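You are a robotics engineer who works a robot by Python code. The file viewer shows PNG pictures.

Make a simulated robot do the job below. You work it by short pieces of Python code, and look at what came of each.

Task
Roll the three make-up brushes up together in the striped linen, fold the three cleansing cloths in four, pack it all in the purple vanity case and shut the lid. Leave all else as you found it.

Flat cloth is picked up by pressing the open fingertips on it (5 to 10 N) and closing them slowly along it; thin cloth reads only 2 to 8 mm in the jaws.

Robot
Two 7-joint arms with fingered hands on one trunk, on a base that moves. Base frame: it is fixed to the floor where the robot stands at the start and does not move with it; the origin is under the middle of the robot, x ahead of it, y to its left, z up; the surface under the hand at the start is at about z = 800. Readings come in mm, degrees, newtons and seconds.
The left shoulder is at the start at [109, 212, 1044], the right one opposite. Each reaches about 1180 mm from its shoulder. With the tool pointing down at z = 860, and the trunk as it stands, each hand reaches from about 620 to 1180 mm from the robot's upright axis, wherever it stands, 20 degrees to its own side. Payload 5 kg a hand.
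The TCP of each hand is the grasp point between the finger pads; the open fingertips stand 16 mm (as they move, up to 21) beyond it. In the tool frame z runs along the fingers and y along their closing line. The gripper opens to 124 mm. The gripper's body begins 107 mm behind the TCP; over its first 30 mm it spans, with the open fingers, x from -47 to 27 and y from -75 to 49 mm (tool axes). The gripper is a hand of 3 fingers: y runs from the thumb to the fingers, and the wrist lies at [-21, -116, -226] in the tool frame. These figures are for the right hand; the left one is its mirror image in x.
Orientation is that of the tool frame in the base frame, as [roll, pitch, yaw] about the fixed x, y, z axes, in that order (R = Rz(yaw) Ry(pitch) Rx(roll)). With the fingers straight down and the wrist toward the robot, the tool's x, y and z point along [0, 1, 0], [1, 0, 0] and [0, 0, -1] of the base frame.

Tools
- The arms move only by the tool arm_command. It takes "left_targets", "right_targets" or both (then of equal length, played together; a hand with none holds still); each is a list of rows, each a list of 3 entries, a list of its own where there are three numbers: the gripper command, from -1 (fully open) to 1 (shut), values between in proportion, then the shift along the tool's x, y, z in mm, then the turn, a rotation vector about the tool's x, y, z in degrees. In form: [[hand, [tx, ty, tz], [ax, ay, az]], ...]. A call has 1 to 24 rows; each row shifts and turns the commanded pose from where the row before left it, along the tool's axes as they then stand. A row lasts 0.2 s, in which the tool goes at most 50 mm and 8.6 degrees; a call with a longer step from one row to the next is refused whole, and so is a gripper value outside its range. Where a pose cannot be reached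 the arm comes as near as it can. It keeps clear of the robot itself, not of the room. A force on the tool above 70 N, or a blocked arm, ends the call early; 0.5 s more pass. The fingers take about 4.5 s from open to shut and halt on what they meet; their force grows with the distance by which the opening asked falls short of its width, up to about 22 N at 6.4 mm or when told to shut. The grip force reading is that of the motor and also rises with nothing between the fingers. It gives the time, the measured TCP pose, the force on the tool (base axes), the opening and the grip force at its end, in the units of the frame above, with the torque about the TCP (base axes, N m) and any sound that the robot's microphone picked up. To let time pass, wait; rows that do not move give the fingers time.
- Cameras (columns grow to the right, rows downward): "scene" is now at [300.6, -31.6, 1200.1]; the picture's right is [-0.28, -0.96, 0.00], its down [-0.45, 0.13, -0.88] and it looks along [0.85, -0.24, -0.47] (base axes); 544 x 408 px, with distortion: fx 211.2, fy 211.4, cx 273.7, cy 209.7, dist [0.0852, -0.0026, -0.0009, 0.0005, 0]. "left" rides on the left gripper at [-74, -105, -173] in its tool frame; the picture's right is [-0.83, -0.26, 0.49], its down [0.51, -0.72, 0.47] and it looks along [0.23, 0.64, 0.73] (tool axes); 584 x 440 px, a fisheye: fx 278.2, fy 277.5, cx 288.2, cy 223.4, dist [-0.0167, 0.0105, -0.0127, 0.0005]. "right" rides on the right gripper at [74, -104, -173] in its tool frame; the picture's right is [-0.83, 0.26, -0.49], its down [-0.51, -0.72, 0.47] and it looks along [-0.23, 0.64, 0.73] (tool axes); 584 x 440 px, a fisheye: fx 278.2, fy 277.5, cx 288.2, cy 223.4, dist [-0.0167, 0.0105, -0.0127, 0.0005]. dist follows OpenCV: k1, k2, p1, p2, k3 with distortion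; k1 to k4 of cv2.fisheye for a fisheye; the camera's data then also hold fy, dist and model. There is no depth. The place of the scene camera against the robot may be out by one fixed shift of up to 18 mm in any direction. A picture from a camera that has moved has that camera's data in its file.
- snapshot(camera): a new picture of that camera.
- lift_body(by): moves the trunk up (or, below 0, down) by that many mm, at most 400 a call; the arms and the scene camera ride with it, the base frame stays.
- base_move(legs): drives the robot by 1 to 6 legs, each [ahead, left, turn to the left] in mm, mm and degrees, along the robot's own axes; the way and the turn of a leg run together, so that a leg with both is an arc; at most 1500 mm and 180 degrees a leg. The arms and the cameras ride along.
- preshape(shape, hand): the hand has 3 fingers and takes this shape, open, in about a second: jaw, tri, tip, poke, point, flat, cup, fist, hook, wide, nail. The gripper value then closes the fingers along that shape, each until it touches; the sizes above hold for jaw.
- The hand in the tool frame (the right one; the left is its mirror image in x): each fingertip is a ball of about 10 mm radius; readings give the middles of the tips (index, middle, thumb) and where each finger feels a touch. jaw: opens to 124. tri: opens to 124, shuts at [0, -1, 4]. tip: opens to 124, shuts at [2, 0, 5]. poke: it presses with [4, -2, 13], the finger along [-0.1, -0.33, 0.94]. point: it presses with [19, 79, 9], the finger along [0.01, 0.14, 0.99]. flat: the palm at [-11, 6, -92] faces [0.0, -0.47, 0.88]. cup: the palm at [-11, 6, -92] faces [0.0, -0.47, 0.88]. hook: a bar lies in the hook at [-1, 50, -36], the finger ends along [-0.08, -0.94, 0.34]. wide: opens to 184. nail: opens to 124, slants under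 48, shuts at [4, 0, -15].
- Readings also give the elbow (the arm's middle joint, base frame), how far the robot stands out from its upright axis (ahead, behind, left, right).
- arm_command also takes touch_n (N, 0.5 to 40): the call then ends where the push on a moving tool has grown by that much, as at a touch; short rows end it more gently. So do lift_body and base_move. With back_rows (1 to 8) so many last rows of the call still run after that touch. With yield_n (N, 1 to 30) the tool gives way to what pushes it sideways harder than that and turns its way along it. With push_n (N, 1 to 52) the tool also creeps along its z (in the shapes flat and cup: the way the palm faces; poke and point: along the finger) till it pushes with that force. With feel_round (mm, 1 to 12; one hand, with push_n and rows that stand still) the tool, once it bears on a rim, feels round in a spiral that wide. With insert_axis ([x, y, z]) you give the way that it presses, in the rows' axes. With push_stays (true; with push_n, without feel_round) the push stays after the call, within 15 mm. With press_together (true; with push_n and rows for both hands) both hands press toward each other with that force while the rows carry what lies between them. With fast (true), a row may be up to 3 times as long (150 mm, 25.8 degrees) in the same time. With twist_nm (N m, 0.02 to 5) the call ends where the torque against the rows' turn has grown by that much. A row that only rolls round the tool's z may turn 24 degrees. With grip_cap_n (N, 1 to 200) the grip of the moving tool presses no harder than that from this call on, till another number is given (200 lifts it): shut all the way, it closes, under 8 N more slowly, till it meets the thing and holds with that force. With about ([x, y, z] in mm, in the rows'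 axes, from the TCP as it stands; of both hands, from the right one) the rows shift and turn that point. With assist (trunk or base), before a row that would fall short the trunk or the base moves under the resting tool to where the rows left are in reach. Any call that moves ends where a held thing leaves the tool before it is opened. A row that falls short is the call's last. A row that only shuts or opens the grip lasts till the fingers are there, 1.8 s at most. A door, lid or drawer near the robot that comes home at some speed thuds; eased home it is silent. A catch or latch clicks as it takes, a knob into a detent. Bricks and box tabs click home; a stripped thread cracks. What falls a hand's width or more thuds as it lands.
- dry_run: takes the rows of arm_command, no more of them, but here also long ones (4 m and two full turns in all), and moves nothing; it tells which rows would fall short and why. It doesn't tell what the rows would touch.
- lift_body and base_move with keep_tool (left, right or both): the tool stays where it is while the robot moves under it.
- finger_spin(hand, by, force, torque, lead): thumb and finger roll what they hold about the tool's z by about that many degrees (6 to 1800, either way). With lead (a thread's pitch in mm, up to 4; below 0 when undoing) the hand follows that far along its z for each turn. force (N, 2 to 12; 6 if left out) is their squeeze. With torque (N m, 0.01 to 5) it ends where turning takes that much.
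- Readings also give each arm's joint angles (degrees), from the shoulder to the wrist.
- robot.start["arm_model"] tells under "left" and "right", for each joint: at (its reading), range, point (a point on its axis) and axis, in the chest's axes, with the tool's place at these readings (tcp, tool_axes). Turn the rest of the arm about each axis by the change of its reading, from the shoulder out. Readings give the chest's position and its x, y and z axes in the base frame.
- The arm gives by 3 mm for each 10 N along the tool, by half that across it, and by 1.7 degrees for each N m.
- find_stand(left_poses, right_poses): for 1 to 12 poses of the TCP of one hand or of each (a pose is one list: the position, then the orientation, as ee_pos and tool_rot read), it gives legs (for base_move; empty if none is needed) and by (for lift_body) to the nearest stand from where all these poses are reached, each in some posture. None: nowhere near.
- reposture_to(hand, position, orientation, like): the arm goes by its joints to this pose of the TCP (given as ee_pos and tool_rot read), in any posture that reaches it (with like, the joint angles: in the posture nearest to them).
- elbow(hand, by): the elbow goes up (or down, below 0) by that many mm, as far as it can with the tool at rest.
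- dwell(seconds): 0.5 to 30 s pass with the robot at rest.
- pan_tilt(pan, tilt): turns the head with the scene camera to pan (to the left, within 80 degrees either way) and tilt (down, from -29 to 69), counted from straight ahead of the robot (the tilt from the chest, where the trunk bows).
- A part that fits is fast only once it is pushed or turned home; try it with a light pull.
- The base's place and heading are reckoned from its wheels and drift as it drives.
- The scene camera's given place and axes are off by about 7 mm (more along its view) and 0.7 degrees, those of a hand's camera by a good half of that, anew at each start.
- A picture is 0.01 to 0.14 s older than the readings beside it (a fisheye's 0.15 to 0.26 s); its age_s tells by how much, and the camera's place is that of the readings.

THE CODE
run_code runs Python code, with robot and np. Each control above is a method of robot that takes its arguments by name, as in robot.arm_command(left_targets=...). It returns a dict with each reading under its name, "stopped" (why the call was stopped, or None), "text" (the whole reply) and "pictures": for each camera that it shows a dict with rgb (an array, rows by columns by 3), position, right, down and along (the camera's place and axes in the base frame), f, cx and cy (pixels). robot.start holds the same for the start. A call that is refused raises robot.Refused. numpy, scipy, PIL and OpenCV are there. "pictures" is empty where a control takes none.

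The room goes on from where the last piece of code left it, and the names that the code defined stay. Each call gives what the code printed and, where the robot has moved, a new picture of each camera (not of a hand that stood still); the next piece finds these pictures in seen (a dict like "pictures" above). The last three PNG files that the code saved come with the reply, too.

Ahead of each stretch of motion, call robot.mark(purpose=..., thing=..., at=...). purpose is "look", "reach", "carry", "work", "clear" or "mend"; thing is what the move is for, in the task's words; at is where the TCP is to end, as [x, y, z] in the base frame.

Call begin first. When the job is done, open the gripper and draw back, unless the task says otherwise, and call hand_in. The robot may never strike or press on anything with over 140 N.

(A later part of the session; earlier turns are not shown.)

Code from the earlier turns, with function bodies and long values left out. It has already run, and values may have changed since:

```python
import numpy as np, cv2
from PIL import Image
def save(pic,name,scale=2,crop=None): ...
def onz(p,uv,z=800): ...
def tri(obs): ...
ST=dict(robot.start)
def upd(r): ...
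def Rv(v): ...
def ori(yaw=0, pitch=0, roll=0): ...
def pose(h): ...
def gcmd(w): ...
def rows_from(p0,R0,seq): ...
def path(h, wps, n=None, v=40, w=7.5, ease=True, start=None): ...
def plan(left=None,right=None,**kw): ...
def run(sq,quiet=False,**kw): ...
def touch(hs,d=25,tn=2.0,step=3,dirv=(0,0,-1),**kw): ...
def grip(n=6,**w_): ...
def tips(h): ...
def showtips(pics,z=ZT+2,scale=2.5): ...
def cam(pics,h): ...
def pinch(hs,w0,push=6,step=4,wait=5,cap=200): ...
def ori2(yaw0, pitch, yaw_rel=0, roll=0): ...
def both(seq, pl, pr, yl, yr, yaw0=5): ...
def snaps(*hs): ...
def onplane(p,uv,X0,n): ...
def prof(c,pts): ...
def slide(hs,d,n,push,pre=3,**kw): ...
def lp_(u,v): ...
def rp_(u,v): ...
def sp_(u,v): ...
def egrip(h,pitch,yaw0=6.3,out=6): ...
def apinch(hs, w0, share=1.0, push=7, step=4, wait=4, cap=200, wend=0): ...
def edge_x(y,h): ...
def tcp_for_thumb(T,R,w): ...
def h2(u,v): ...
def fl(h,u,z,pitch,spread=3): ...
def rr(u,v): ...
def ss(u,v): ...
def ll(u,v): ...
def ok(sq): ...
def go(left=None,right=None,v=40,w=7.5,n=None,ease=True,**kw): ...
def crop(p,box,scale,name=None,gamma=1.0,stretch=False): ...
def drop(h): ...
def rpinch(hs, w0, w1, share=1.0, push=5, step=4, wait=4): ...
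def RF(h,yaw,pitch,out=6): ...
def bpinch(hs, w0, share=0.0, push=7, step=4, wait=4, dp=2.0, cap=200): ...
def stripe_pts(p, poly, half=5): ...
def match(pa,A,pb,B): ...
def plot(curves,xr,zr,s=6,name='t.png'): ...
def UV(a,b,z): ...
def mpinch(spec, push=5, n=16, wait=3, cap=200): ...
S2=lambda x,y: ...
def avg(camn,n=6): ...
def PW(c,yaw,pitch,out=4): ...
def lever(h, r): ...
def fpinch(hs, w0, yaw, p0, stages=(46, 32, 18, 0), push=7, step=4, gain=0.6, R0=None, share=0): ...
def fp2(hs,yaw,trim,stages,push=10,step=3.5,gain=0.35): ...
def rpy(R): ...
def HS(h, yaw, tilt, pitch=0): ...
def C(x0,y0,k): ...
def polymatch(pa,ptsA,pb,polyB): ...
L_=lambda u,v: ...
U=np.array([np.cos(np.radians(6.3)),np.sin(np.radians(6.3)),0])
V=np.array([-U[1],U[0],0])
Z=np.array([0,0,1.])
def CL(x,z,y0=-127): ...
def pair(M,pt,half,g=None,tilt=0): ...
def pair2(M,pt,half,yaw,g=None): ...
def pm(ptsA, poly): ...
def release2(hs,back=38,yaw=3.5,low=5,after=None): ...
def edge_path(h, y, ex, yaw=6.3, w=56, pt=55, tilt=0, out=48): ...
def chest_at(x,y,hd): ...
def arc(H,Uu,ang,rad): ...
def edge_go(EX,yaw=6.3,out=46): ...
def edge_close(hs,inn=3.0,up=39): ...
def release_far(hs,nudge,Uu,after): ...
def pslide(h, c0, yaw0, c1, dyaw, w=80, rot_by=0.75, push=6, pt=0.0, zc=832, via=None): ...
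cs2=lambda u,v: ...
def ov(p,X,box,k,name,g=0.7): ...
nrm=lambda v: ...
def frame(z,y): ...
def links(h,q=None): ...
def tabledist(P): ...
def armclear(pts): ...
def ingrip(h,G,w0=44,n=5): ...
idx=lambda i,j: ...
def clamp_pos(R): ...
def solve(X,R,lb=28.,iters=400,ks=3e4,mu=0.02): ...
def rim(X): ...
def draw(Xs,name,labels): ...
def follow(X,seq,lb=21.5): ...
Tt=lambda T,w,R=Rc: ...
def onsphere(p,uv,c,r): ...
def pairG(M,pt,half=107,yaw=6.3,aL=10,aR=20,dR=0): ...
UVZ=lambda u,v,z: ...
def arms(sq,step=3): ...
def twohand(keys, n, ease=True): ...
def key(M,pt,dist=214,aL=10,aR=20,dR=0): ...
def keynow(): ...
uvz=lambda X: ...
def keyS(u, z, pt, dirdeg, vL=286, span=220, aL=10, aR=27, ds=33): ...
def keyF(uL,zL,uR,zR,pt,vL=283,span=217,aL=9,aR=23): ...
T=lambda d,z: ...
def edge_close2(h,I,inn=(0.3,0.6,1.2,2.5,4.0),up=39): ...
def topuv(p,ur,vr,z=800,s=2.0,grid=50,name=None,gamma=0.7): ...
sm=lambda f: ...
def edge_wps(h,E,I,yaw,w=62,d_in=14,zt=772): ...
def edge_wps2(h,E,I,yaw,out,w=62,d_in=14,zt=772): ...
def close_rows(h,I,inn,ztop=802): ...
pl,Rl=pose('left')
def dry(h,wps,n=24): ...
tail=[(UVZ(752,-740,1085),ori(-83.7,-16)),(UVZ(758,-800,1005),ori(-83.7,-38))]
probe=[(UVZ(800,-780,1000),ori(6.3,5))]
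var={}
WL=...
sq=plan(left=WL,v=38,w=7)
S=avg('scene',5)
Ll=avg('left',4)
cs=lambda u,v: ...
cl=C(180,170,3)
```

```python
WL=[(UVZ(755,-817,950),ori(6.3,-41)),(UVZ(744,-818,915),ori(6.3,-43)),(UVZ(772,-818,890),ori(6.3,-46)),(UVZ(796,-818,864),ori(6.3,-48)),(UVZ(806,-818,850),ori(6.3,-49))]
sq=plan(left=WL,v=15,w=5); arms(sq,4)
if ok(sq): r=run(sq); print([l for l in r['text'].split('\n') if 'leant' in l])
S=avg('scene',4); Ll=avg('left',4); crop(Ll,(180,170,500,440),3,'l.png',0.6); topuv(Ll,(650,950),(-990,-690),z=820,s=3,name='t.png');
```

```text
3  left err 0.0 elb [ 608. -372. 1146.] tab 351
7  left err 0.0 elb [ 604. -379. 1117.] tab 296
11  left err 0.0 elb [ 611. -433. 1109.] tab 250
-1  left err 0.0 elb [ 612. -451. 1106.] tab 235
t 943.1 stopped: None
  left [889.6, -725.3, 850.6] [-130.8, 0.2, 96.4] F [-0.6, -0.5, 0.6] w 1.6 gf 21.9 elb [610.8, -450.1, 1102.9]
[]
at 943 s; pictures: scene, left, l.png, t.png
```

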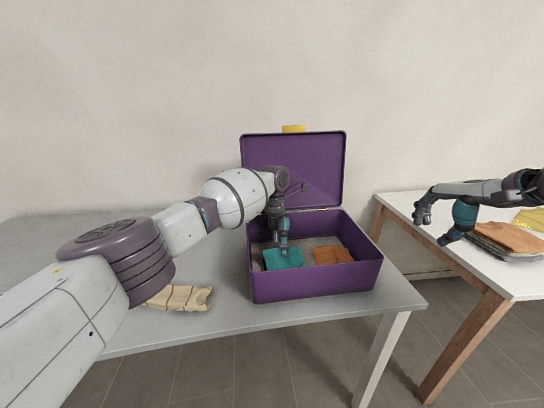

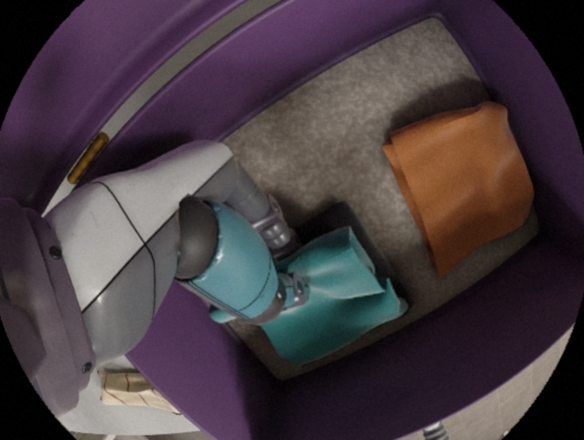

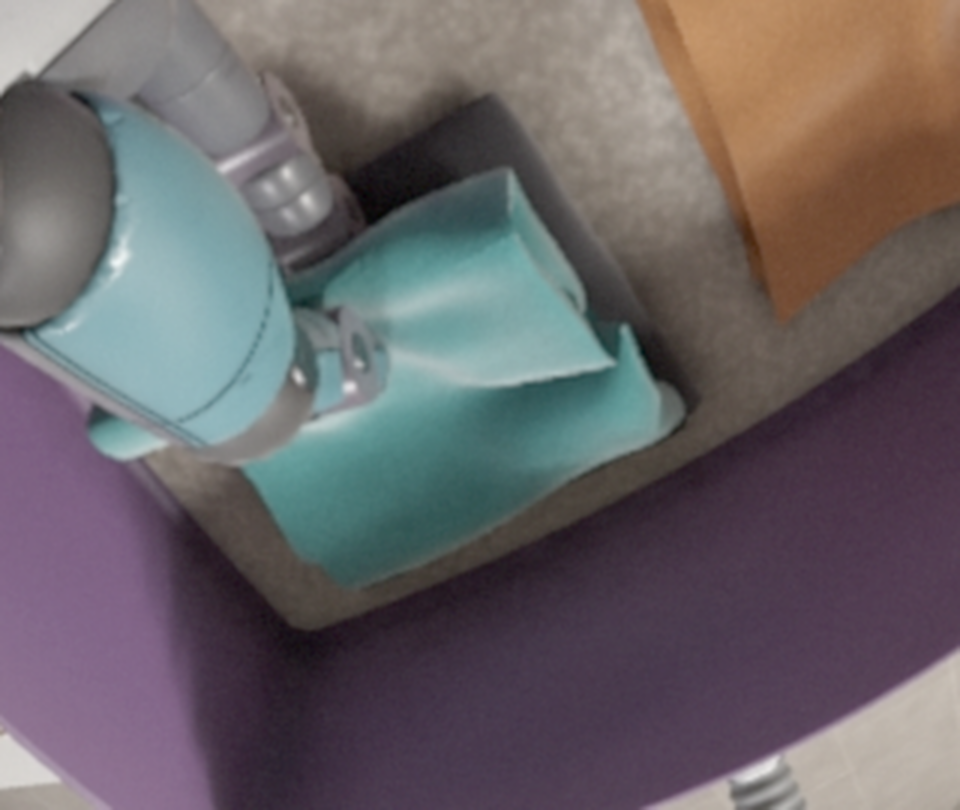

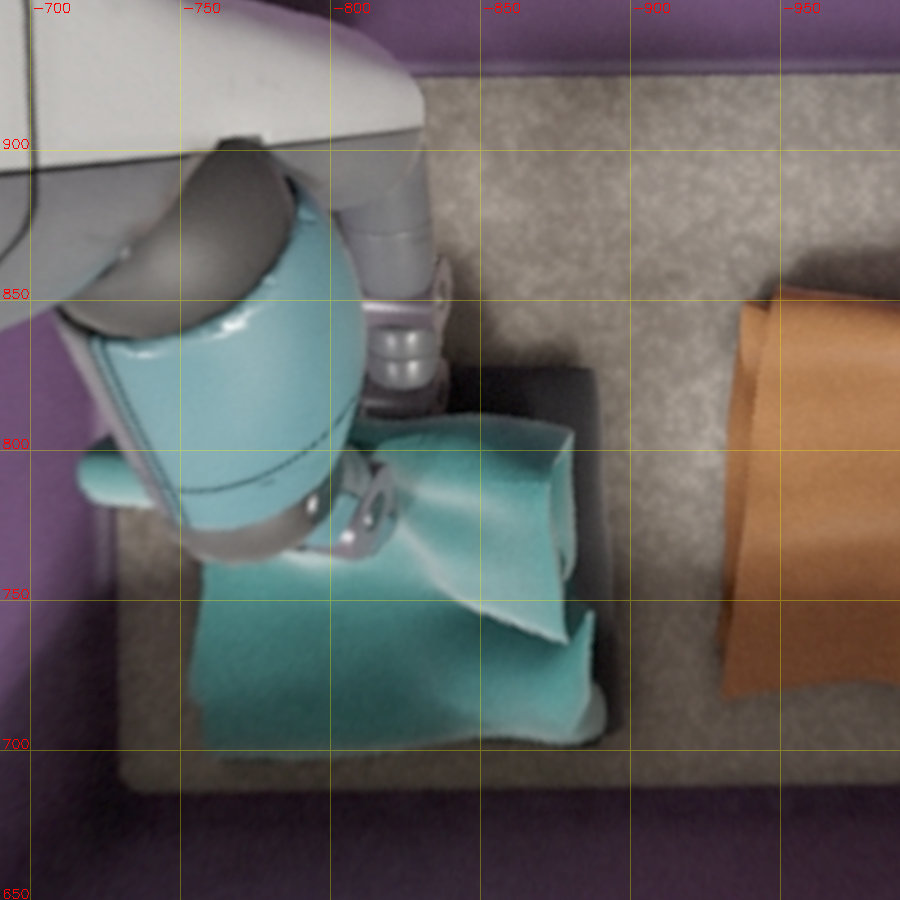

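```python
p_,R_=pose('left'); p1=p_+U*8-Z*2
s=[(p_+(p1-p_)*f,R_,1.0) for f in (0.5,1.0)]+[(p1-R_[:,1]*k,R_,gcmd(x)) for k,x in ((2,14),(6,20),(10,26),(12,30),(12,32))]
s+=path('left',[(UVZ(820,-818,861),ori(6.3,-38),gcmd(34)),(UVZ(838,-818,873),ori(6.3,-22),gcmd(36)),(UVZ(840,-818,925),ori(6.3,-10),gcmd(40))],start=s[-1][:2],n=9)
sq={'left':s}
robot.mark(purpose='clear',thing='teal cleansing cloth',at=s[-1][0].round().tolist())
if ok(sq): r=run(sq); print([l for l in r['text'].split('\n') if 'leant' in l])
Ll=avg('left',5); S=avg('scene',5); crop(Ll,(200,180,520,440),3,'l.png',0.6); topuv(Ll,(650,950),(-1090,-690),z=820,s=2.6,name='t.png'); crop(S,(100,220,400,330),4,'s.png',0.7);
```

```text
t 947.4 stopped: None
  left [923.7, -720.6, 925.5] [-169.8, 0.1, 96.1] F [-0.2, 0.1, 0.3] w 39.3 gf 0.1 elb [600.1, -340.0, 1149.9]
[]
at 947 s; pictures: scene, left, l.png, t.png, s.png
```

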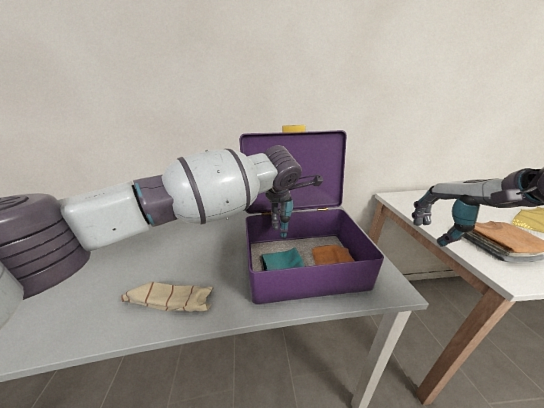

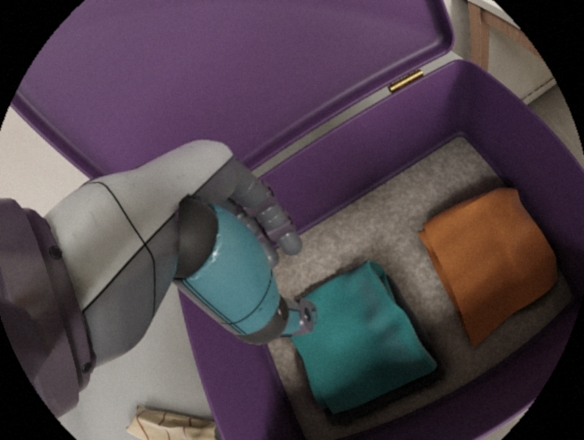

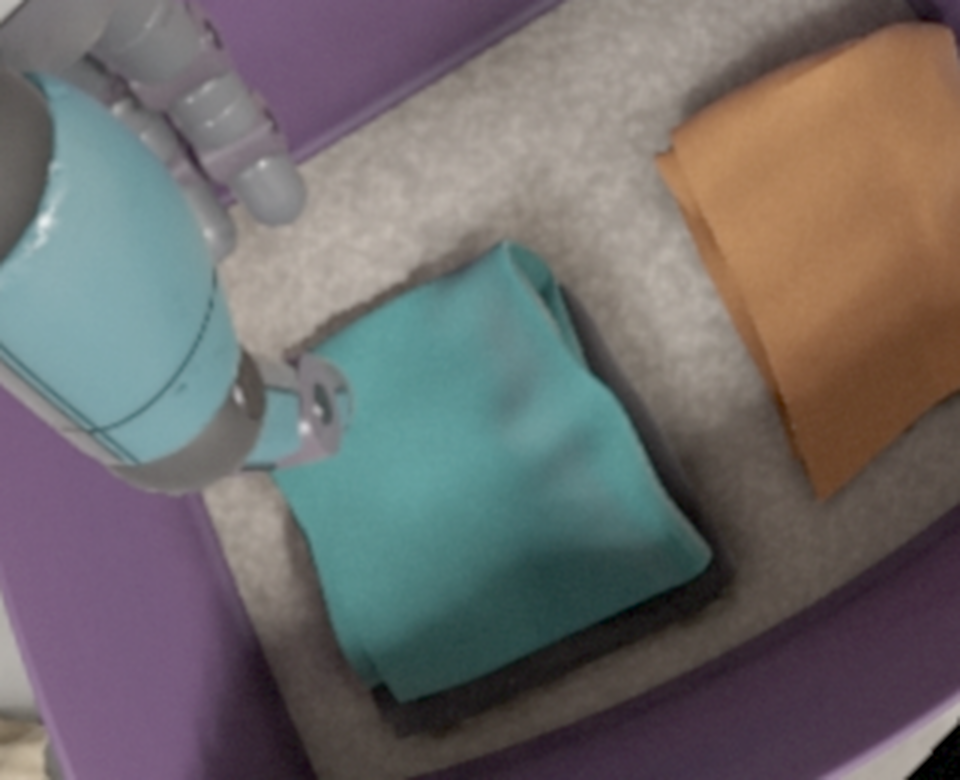

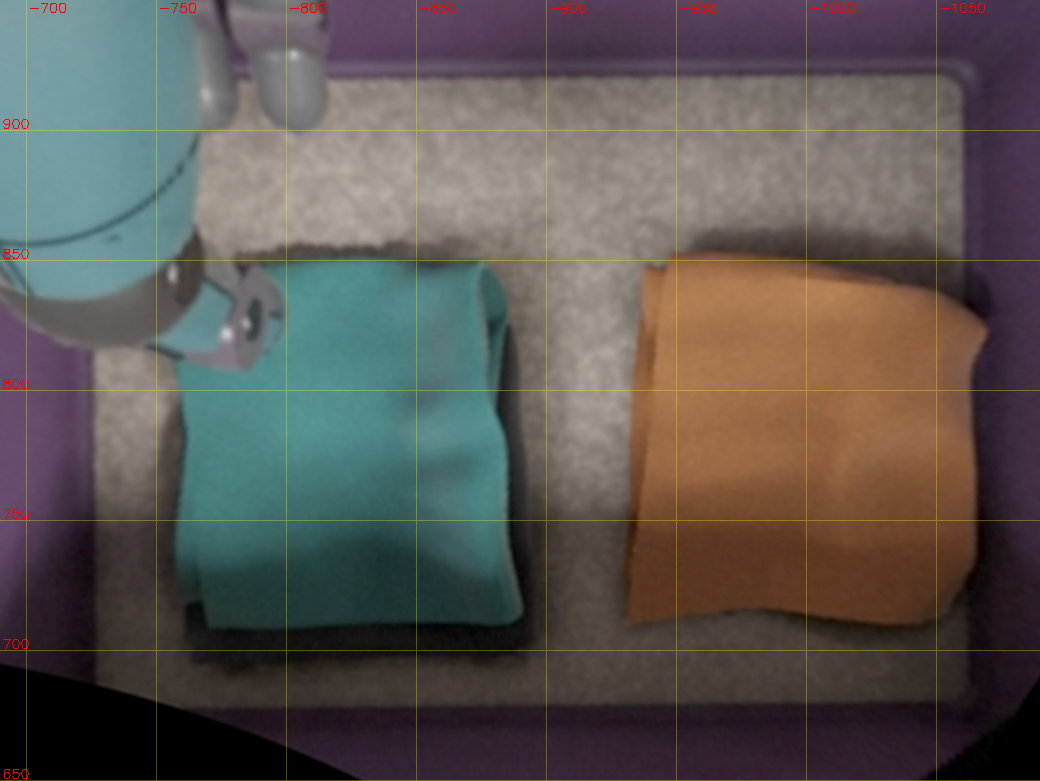

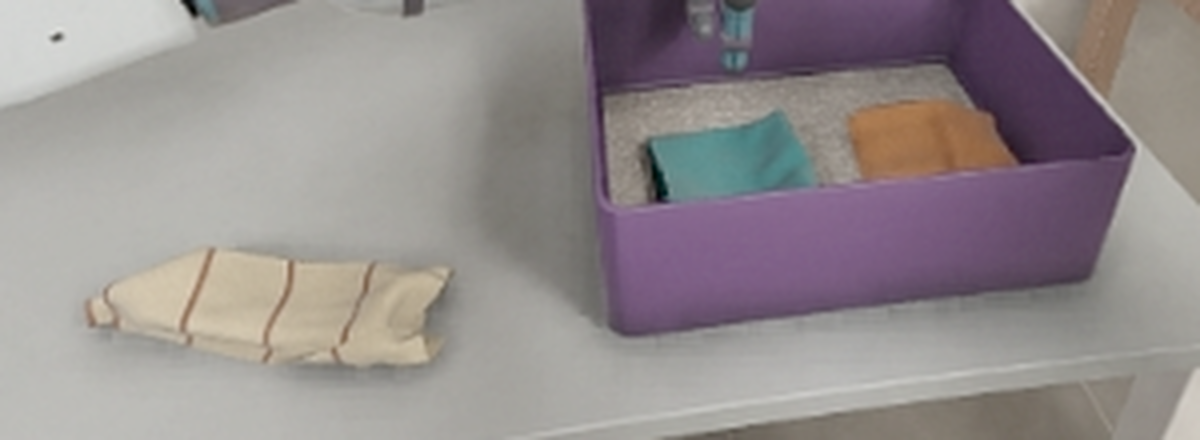

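```python
WL=[(UVZ(825,-800,1000),ori(5,-3),gcmd(70)),(UVZ(780,-600,1010),ori(0,0),gcmd(85)),(UVZ(752,-365,895),ori(-5,0))]
WR=[(UVZ(650,-1080,1050),ori(5,6),gcmd(70)),(UVZ(660,-830,1050),ori(2,3),gcmd(85)),(UVZ(695,-620,1000),ori(-3,0)),(UVZ(708,-572,895),ori(-5,0))]
sL=path('left',WL,n=18); sR=path('right',WR,n=21); sL+=[sL[-1]]*3
sq={'left':sL,'right':sR}; arms(sq,2); print([round(np.linalg.norm(a[0]-b[0])) for a,b in zip(sq['left'],sq['right'])]); print(ok(sq))
```

```text
1  left err 0.0 elb [ 595. -320. 1179.] tab 377 right err 0.0 elb [  303. -1363.  1192.] tab 420 gap 348.0
3  left err 0.0 elb [ 581. -283. 1185.] tab 392 right err 0.0 elb [  358. -1344.  1167.] tab 429 gap 310.0
5  left err 0.0 elb [ 549. -221. 1185.] tab 394 right err 0.0 elb [  423. -1311.  1143.] tab 430 gap 301.0
7  left err 0.0 elb [ 500. -157. 1183.] tab 395 right err 0.0 elb [  489. -1262.  1125.] tab 411 gap 301.0
9  left err 0.0 elb [ 453. -111. 1182.] tab 393 right err 0.0 elb [  548. -1201.  1115.] tab 369 gap 293.0
11  left err 0.0 elb [ 405.  -76. 1177.] tab 376 right err 0.0 elb [  596. -1130.  1110.] tab 339 gap 278.0
13  left err 0.0 elb [ 357.  -49. 1169.] tab 346 right err 0.0 elb [  629. -1055.  1102.] tab 318 gap 260.0
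15  left err 0.0 elb [ 315.  -30. 1162.] tab 306 right err 0.0 elb [ 644. -994. 1093.] tab 304 gap 255.0
17  left err 0.0 elb [ 295.  -23. 1159.] tab 280 right err 0.0 elb [ 646. -957. 1076.] tab 286 gap 246.0
19  left err 0.0 elb [ 295.  -23. 1159.] tab 280 right err 0.0 elb [ 639. -940. 1047.] tab 259 gap 216.0
-1  left err 0.0 elb [ 295.  -23. 1159.] tab 280 right err 0.0 elb [ 636. -938. 1040.] tab 253 gap 212.0
[385, 359, 337, 321, 313, 309, 308, 307, 304, 297, 291, 283, 274, 266, 262, 263, 263, 251, 228, 216, 212]
True
at 947 s; pictures: scene
```

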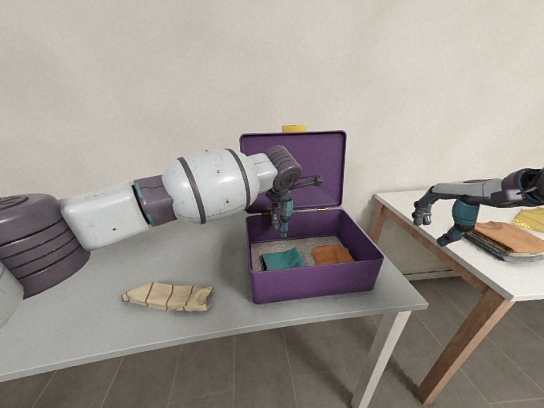

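```python
def casedist(P):
    P=np.atleast_2d(P); u=P@U; v=P@V
    return np.sqrt(np.maximum(np.maximum(666-u,u-935),0)**2+np.maximum(np.maximum(v+705,-1078-v),0)**2+np.maximum(P[:,2]-923,0)**2)
def caseclear(pts): return [round(float(casedist(np.linspace(pts[i],pts[i+1],25)).min())) for i in (2,3,4,5)]
robot.mark(purpose='reach',thing='brushes rolled in the striped linen',at=UVZ(708,-572,815).round().tolist())
r=run(sq); print([l for l in r['text'].split('\n') if 'leant' in l], caseclear(links('right')))
Ll=avg('left',8); Rr=avg('right',8); S=avg('scene',6)
crop(Ll,(220,170,520,400),4,'l.png',0.9); crop(Rr,(60,170,360,400),4,'r.png',0.9)
a=topuv(Ll,(630,850),(-640,-300),z=812,s=3,gamma=0.9); b=topuv(Rr,(630,850),(-640,-300),z=812,s=3,gamma=0.9); Image.fromarray(np.vstack([a,b])).save('t.png')
```

```text
t 952.0 stopped: None
  left [787.2, -281.0, 895.0] [179.8, -0.2, 85.2] F [-0.4, -0.2, 0.6] w 83.1 gf 0.1 elb [294.2, -23.1, 1158.0]
  right [769.7, -490.0, 895.8] [180.0, 0.0, 85.0] F [0.0, -0.3, 0.2] w 84.9 gf 0.1 elb [651.0, -943.0, 1088.1]
[] [205, 189, 189, 205]
at 952 s; pictures: scene, right, left, l.png, r.png, t.png
```

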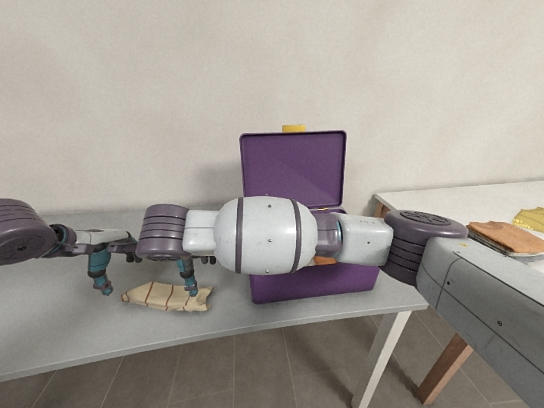

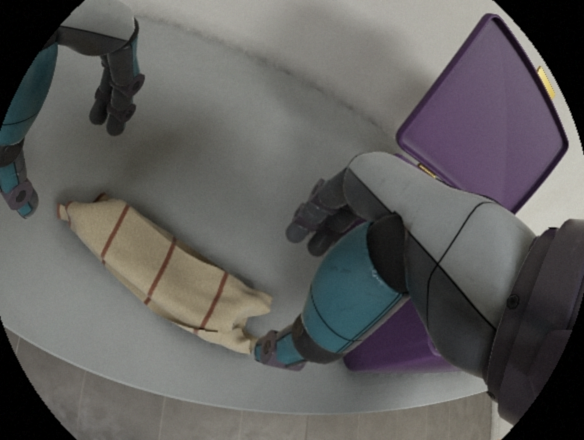

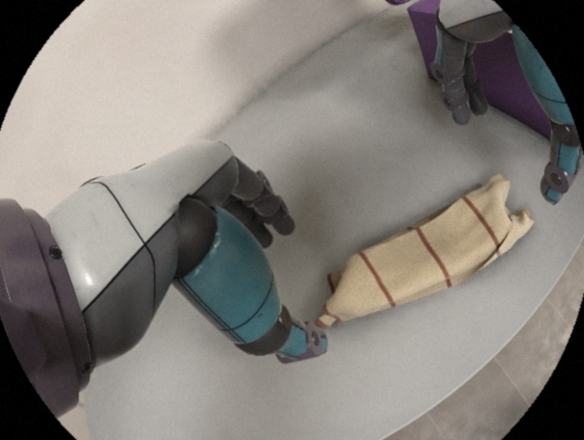

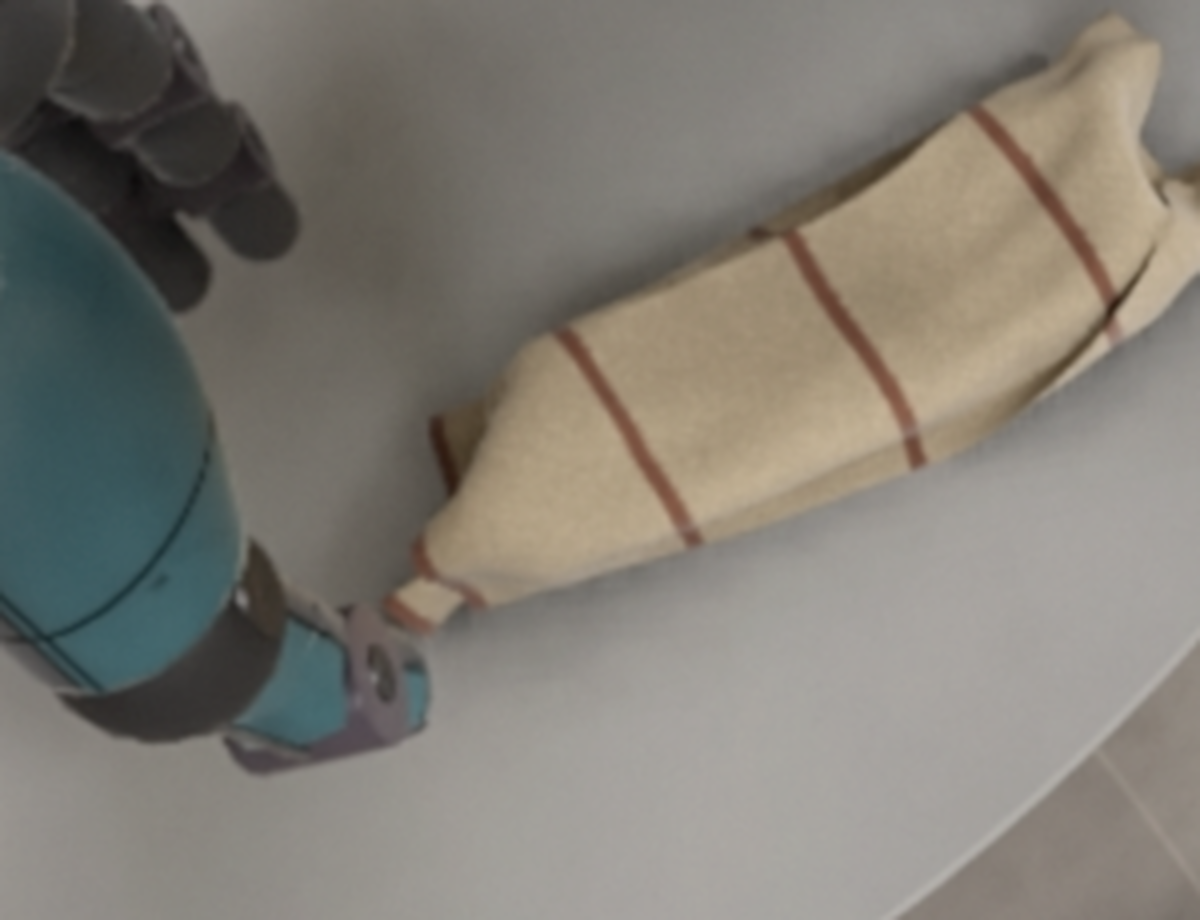

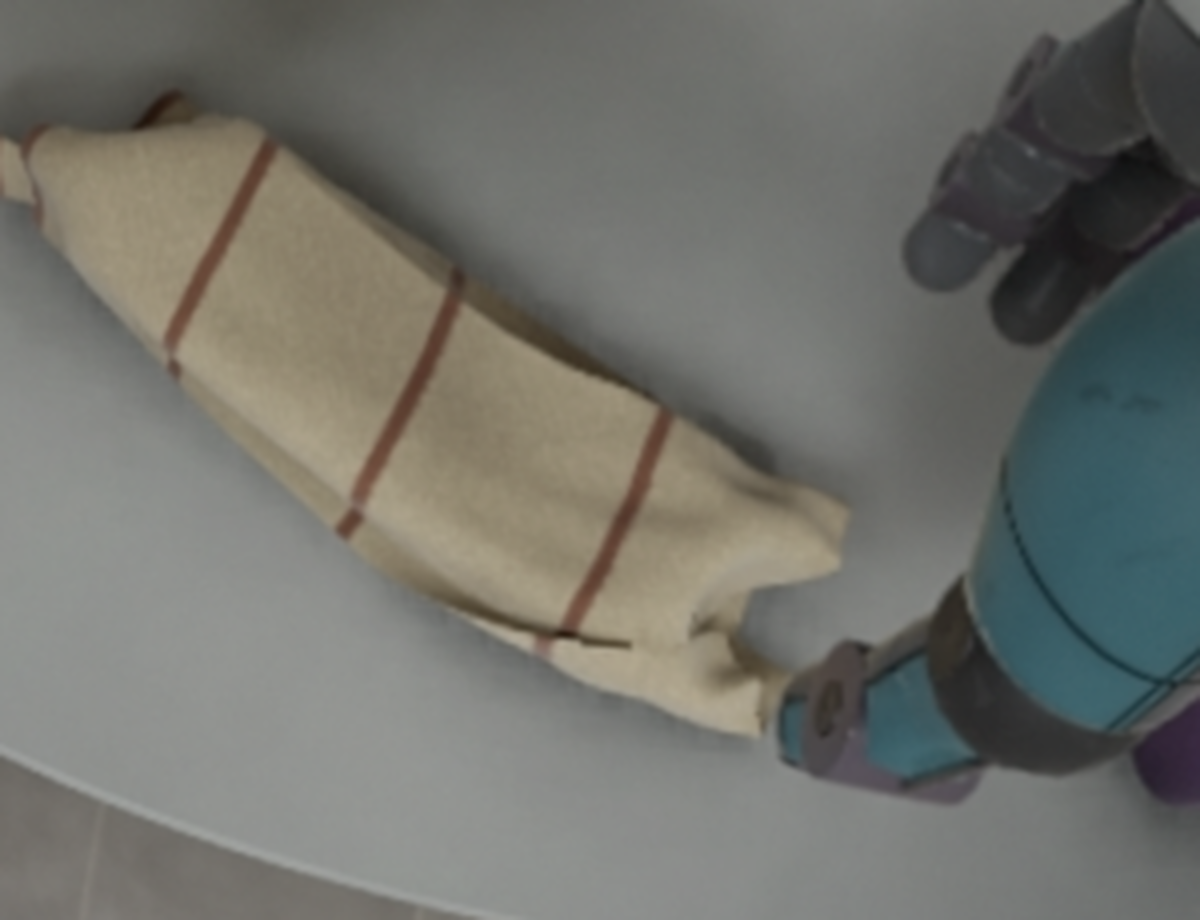

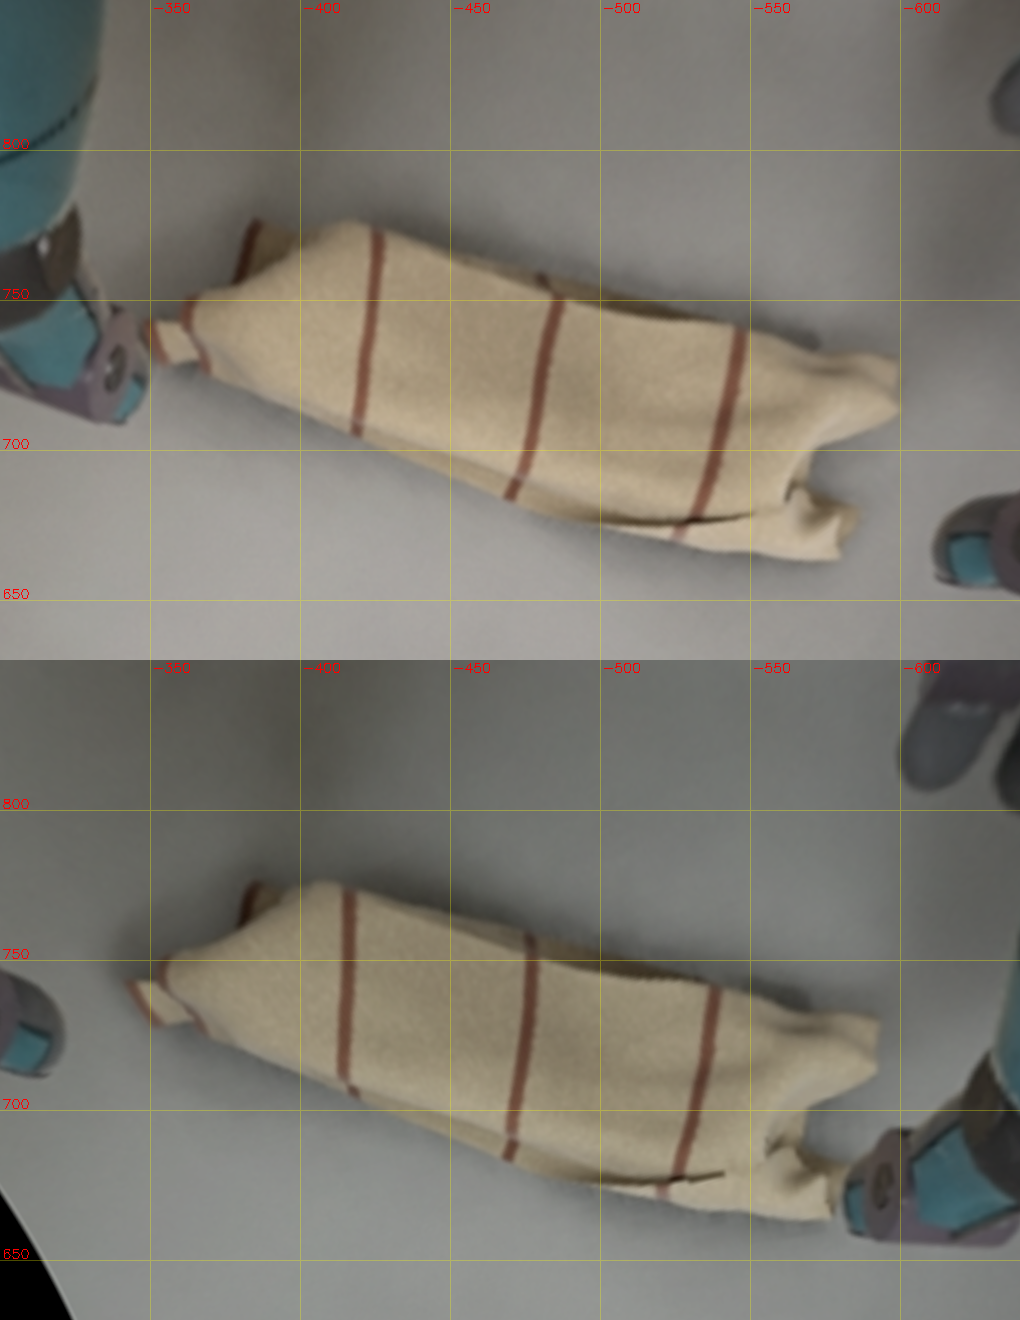

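```python
RLg=ori(-13,0.2)@Rv([0,-2,0]); RRg=ori(4,0.5)@Rv([0,2,0])
cL=UVZ(745,-389,0); cR=UVZ(701,-560,0)
camL=cL+RLg@[-74,-105,-173]; camR=cR+RRg@[74,-104,-173]; print('camera gap',np.linalg.norm(camL-camR).round())
sq=plan(left=[(cL+Z*868,RLg,gcmd(86)),(cL+Z*826,RLg)],right=[(cR+Z*868,RRg,gcmd(90)),(cR+Z*826,RRg)],v=20,w=4)
if ok(sq):
    r=run(sq,quiet=True); print(r['stopped'])
    pl,Rl=pose('left'); pr,RR=pose('right')
    r=run({'left':[(pl-Z*k,Rl,gcmd(86)) for k in (3,6,8,8,8,8)],'right':[(pr-Z*k,RR,gcmd(90)) for k in (3,6,8,8,8,8)]},push_n=5)
    print(lever('left',r),lever('right',r),r.get('left_touch'),r.get('right_touch'),caseclear(links('right')))
Ll=avg('left',5); Rr=avg('right',5)
crop(Ll,(220,170,520,400),4,'l.png',0.9); crop(Rr,(60,170,360,400),4,'r.png',0.9);
```

```text
camera gap 74.0
None
t 955.1 stopped: None
  left [782.2, -304.9, 811.4] [179.7, 1.9, 77.2] F [-0.1, 0.7, 4.0] w 84.9 gf 0.0 elb [302.1, -30.8, 1128.1]
  right [759.2, -480.0, 812.6] [179.2, -2.0, 93.7] F [0.1, -0.4, 5.6] w 90.4 gf 0.1 elb [635.0, -958.8, 1043.0]
(59.5, 46.8, 2.8) (-13.2, -1.0, 4.2) [None, [22.7, 51.9, 16.3], None] [None, [-22.0, 53.9, 16.1], [3.3, -62.4, 15.0]] [185, 148, 144, 148]
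at 955 s; pictures: scene, right, left, l.png, r.png
```

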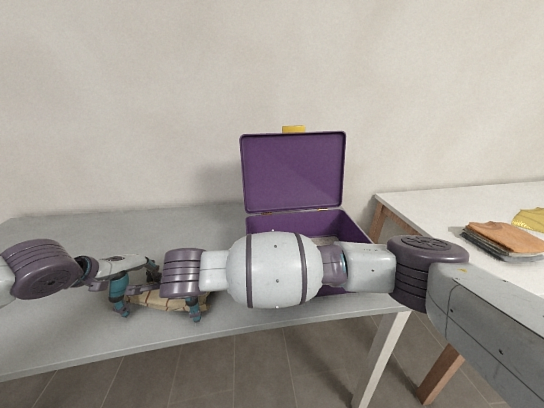

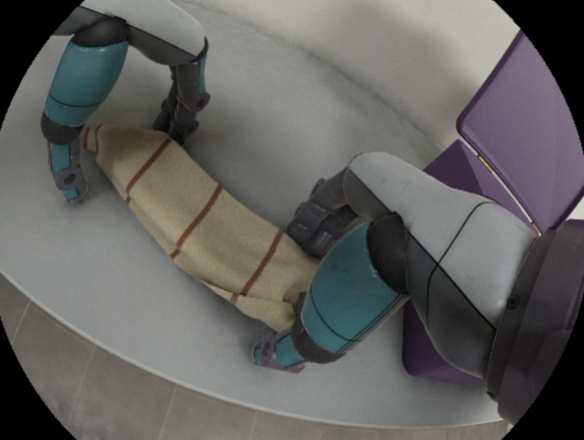

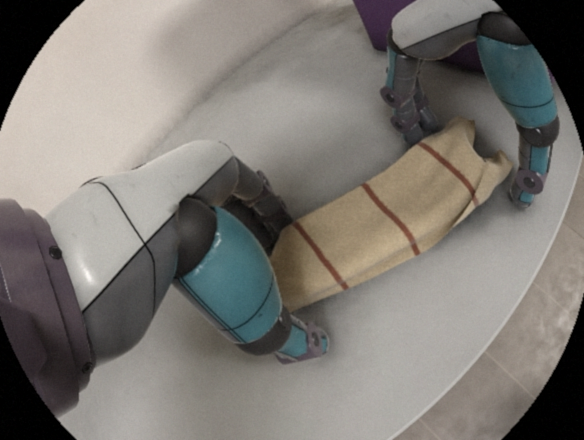

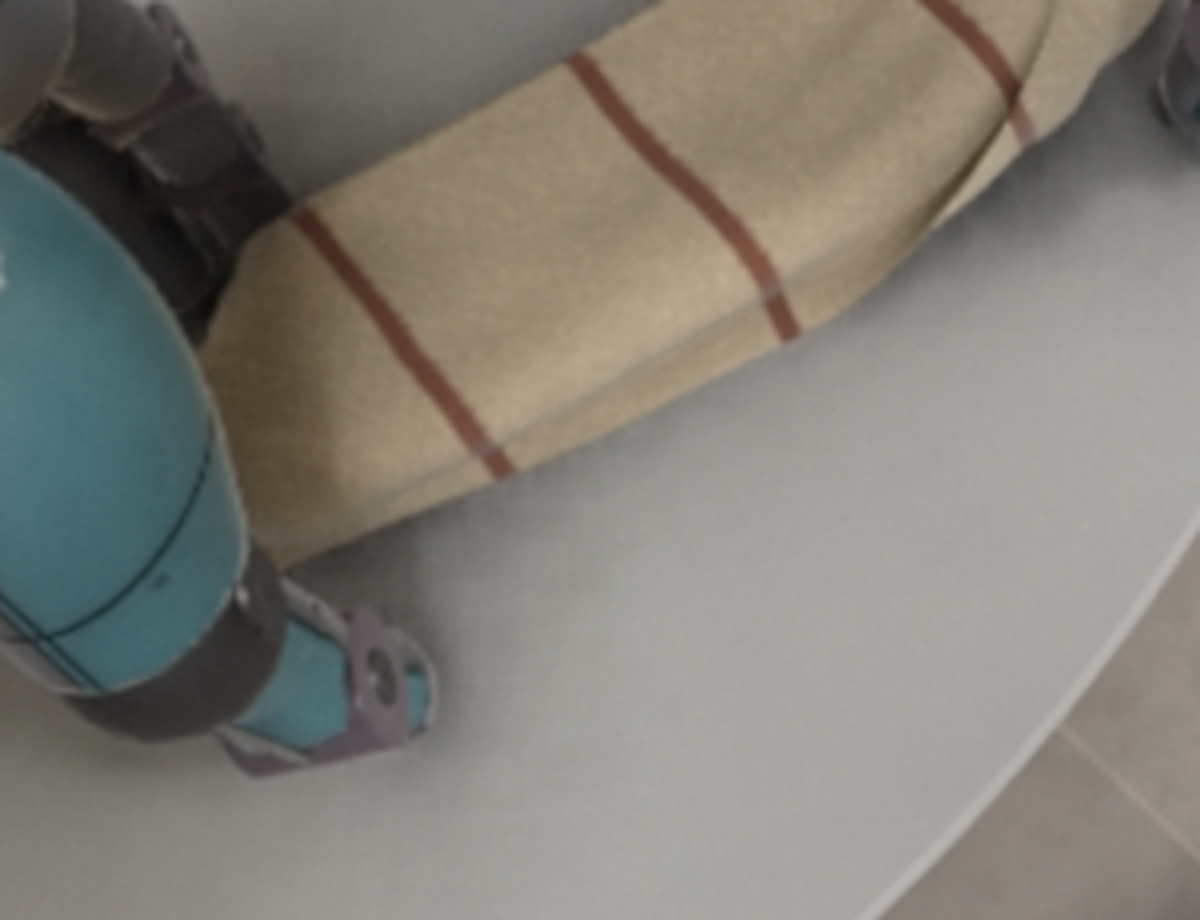

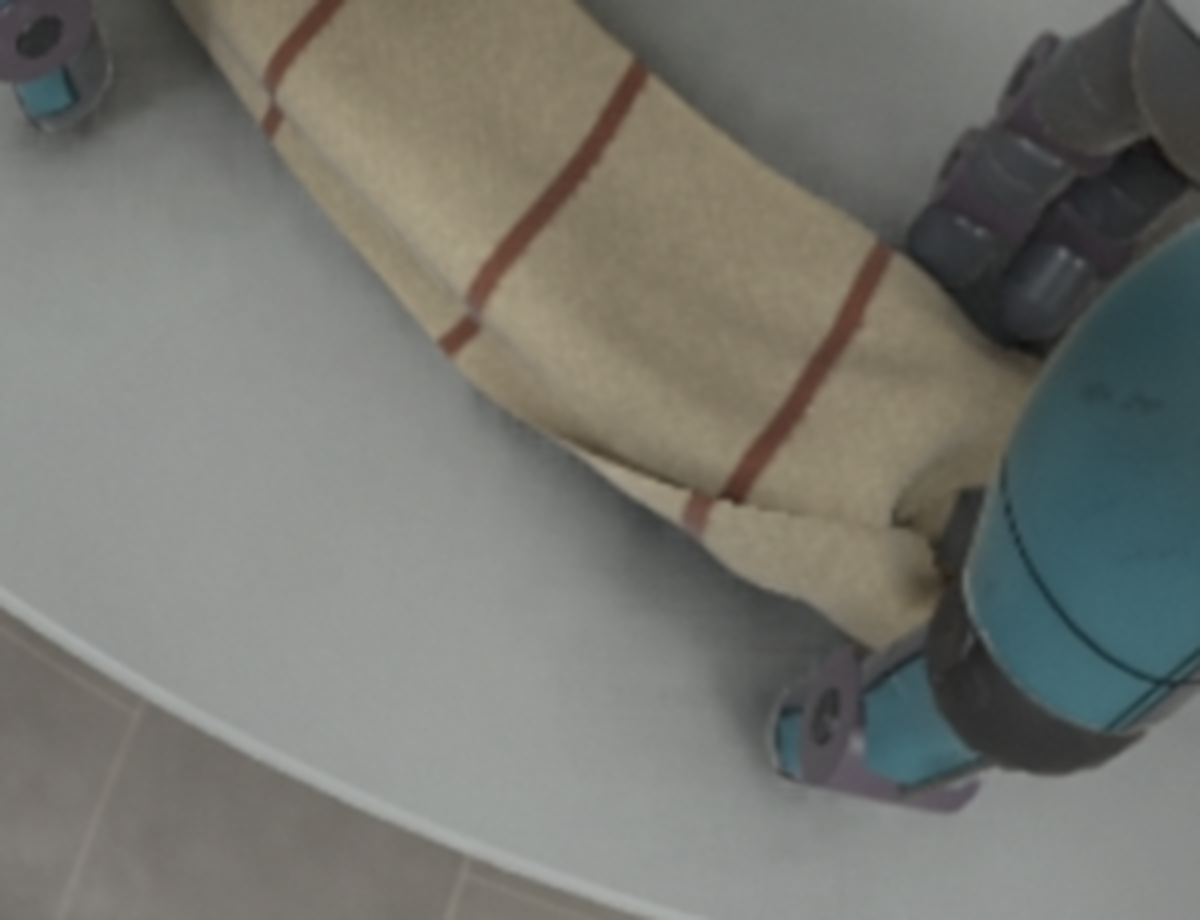

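```python
import inspect
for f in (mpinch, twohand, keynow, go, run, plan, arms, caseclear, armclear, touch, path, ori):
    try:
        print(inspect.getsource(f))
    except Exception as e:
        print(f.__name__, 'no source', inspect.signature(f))
ps=avg('scene',4); pl=avg('left',3); pr=avg('right',3)
save(ps,'s.png'); save(pl,'l.png'); save(pr,'r.png')
print(pose('left'),pose('right'))
print(ST)
```

```text
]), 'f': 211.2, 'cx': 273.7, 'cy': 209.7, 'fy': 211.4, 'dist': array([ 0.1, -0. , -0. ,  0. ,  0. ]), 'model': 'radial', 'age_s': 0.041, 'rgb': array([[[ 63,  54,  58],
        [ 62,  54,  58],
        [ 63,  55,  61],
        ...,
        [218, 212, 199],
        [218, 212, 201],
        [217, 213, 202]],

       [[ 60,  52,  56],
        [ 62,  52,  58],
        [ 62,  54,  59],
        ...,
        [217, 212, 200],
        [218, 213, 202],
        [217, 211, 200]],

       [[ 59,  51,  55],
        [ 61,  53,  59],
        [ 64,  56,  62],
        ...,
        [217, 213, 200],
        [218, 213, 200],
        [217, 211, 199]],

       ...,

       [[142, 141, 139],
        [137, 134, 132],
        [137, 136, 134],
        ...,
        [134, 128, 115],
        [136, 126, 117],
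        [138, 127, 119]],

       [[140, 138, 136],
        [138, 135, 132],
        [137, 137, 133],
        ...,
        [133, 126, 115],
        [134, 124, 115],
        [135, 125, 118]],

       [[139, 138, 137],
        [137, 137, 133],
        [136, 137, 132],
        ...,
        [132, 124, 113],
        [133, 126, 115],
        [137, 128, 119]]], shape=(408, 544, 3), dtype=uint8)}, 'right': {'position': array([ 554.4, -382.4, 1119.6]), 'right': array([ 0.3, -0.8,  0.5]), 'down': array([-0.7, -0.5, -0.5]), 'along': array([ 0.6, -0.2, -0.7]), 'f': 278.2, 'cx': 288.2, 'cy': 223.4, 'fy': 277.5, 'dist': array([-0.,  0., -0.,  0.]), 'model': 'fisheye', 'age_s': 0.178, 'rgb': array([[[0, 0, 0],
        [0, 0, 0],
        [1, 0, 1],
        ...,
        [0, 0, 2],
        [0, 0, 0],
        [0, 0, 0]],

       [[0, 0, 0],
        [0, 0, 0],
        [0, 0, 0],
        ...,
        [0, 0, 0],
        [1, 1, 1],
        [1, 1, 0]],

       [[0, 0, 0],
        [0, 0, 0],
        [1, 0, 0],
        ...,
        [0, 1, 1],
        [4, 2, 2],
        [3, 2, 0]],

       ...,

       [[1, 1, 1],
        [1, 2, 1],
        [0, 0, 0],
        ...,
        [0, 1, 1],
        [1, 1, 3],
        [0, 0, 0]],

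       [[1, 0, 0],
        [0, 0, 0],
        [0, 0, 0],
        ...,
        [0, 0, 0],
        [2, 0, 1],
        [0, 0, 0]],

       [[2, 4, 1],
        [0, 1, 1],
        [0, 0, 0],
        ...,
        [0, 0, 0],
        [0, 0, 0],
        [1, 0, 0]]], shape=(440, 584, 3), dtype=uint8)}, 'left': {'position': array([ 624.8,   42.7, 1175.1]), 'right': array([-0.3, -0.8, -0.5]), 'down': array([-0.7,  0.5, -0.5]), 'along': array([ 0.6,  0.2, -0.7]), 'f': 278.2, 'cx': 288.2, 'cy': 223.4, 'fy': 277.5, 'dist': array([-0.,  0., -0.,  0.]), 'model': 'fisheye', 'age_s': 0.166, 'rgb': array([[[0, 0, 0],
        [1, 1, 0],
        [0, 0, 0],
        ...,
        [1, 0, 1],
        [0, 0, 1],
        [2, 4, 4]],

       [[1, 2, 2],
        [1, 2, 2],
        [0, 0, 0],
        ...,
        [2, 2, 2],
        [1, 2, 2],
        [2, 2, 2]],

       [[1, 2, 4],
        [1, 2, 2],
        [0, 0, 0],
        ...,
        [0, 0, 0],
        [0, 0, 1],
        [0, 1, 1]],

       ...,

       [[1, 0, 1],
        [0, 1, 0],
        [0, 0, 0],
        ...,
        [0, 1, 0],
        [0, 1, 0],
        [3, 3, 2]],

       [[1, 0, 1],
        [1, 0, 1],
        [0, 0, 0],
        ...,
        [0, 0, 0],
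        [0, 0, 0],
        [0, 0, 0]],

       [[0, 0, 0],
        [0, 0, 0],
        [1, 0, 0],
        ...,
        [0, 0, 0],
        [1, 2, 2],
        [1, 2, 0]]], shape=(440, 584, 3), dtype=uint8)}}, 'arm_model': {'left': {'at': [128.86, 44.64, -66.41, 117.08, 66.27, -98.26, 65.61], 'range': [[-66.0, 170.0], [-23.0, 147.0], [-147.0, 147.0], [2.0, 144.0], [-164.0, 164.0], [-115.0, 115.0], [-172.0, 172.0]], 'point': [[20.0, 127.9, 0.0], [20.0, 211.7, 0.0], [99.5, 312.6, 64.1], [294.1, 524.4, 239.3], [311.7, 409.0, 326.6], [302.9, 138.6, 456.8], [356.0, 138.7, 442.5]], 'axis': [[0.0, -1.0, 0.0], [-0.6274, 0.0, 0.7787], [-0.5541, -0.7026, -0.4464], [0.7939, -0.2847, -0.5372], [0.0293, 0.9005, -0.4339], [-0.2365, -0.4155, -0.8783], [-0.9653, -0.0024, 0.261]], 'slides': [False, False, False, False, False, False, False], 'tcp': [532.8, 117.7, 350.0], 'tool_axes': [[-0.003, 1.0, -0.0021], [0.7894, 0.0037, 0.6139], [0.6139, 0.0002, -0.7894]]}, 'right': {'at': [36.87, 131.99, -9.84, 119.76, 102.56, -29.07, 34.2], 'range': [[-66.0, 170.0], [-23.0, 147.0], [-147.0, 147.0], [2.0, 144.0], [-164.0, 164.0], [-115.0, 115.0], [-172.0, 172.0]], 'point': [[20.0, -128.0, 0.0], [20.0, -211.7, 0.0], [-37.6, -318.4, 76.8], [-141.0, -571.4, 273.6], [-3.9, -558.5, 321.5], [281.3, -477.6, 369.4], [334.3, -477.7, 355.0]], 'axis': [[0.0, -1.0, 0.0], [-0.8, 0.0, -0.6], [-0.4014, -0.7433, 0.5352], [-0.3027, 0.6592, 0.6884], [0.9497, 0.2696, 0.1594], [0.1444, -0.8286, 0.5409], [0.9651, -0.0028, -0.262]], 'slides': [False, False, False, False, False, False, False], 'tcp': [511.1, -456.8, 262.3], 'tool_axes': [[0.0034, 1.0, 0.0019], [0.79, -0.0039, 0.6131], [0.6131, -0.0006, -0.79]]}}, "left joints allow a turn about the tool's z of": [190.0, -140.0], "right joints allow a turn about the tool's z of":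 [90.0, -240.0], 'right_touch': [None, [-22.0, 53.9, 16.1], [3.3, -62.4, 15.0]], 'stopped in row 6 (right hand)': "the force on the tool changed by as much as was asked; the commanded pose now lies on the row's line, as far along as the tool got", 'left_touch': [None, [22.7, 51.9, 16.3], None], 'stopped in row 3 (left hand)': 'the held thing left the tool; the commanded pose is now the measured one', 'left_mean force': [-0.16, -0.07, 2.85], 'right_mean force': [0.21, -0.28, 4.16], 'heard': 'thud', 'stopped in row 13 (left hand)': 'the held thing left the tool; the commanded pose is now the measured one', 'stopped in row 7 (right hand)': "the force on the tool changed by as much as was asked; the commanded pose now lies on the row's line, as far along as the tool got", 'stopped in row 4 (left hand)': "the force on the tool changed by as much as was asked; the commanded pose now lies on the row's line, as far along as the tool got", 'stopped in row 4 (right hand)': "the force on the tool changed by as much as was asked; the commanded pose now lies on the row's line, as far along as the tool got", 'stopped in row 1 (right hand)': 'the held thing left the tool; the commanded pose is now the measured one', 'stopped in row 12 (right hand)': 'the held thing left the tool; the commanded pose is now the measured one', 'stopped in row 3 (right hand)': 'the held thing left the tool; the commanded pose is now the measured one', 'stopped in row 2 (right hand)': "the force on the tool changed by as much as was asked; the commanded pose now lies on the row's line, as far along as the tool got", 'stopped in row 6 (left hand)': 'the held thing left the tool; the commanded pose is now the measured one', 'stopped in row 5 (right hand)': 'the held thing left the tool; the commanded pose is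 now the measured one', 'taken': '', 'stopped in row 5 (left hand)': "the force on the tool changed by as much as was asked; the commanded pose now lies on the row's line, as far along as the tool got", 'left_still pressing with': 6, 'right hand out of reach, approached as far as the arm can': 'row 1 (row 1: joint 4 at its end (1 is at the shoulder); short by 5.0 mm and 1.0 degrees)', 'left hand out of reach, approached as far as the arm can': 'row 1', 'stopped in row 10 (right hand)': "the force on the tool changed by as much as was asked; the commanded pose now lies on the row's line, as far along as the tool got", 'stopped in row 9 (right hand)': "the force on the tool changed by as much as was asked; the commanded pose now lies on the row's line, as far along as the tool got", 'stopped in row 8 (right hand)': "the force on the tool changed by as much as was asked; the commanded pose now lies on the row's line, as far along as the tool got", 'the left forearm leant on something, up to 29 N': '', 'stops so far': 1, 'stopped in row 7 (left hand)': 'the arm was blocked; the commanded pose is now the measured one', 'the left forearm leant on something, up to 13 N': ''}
at 955 s; pictures: s.png, l.png, r.png
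```

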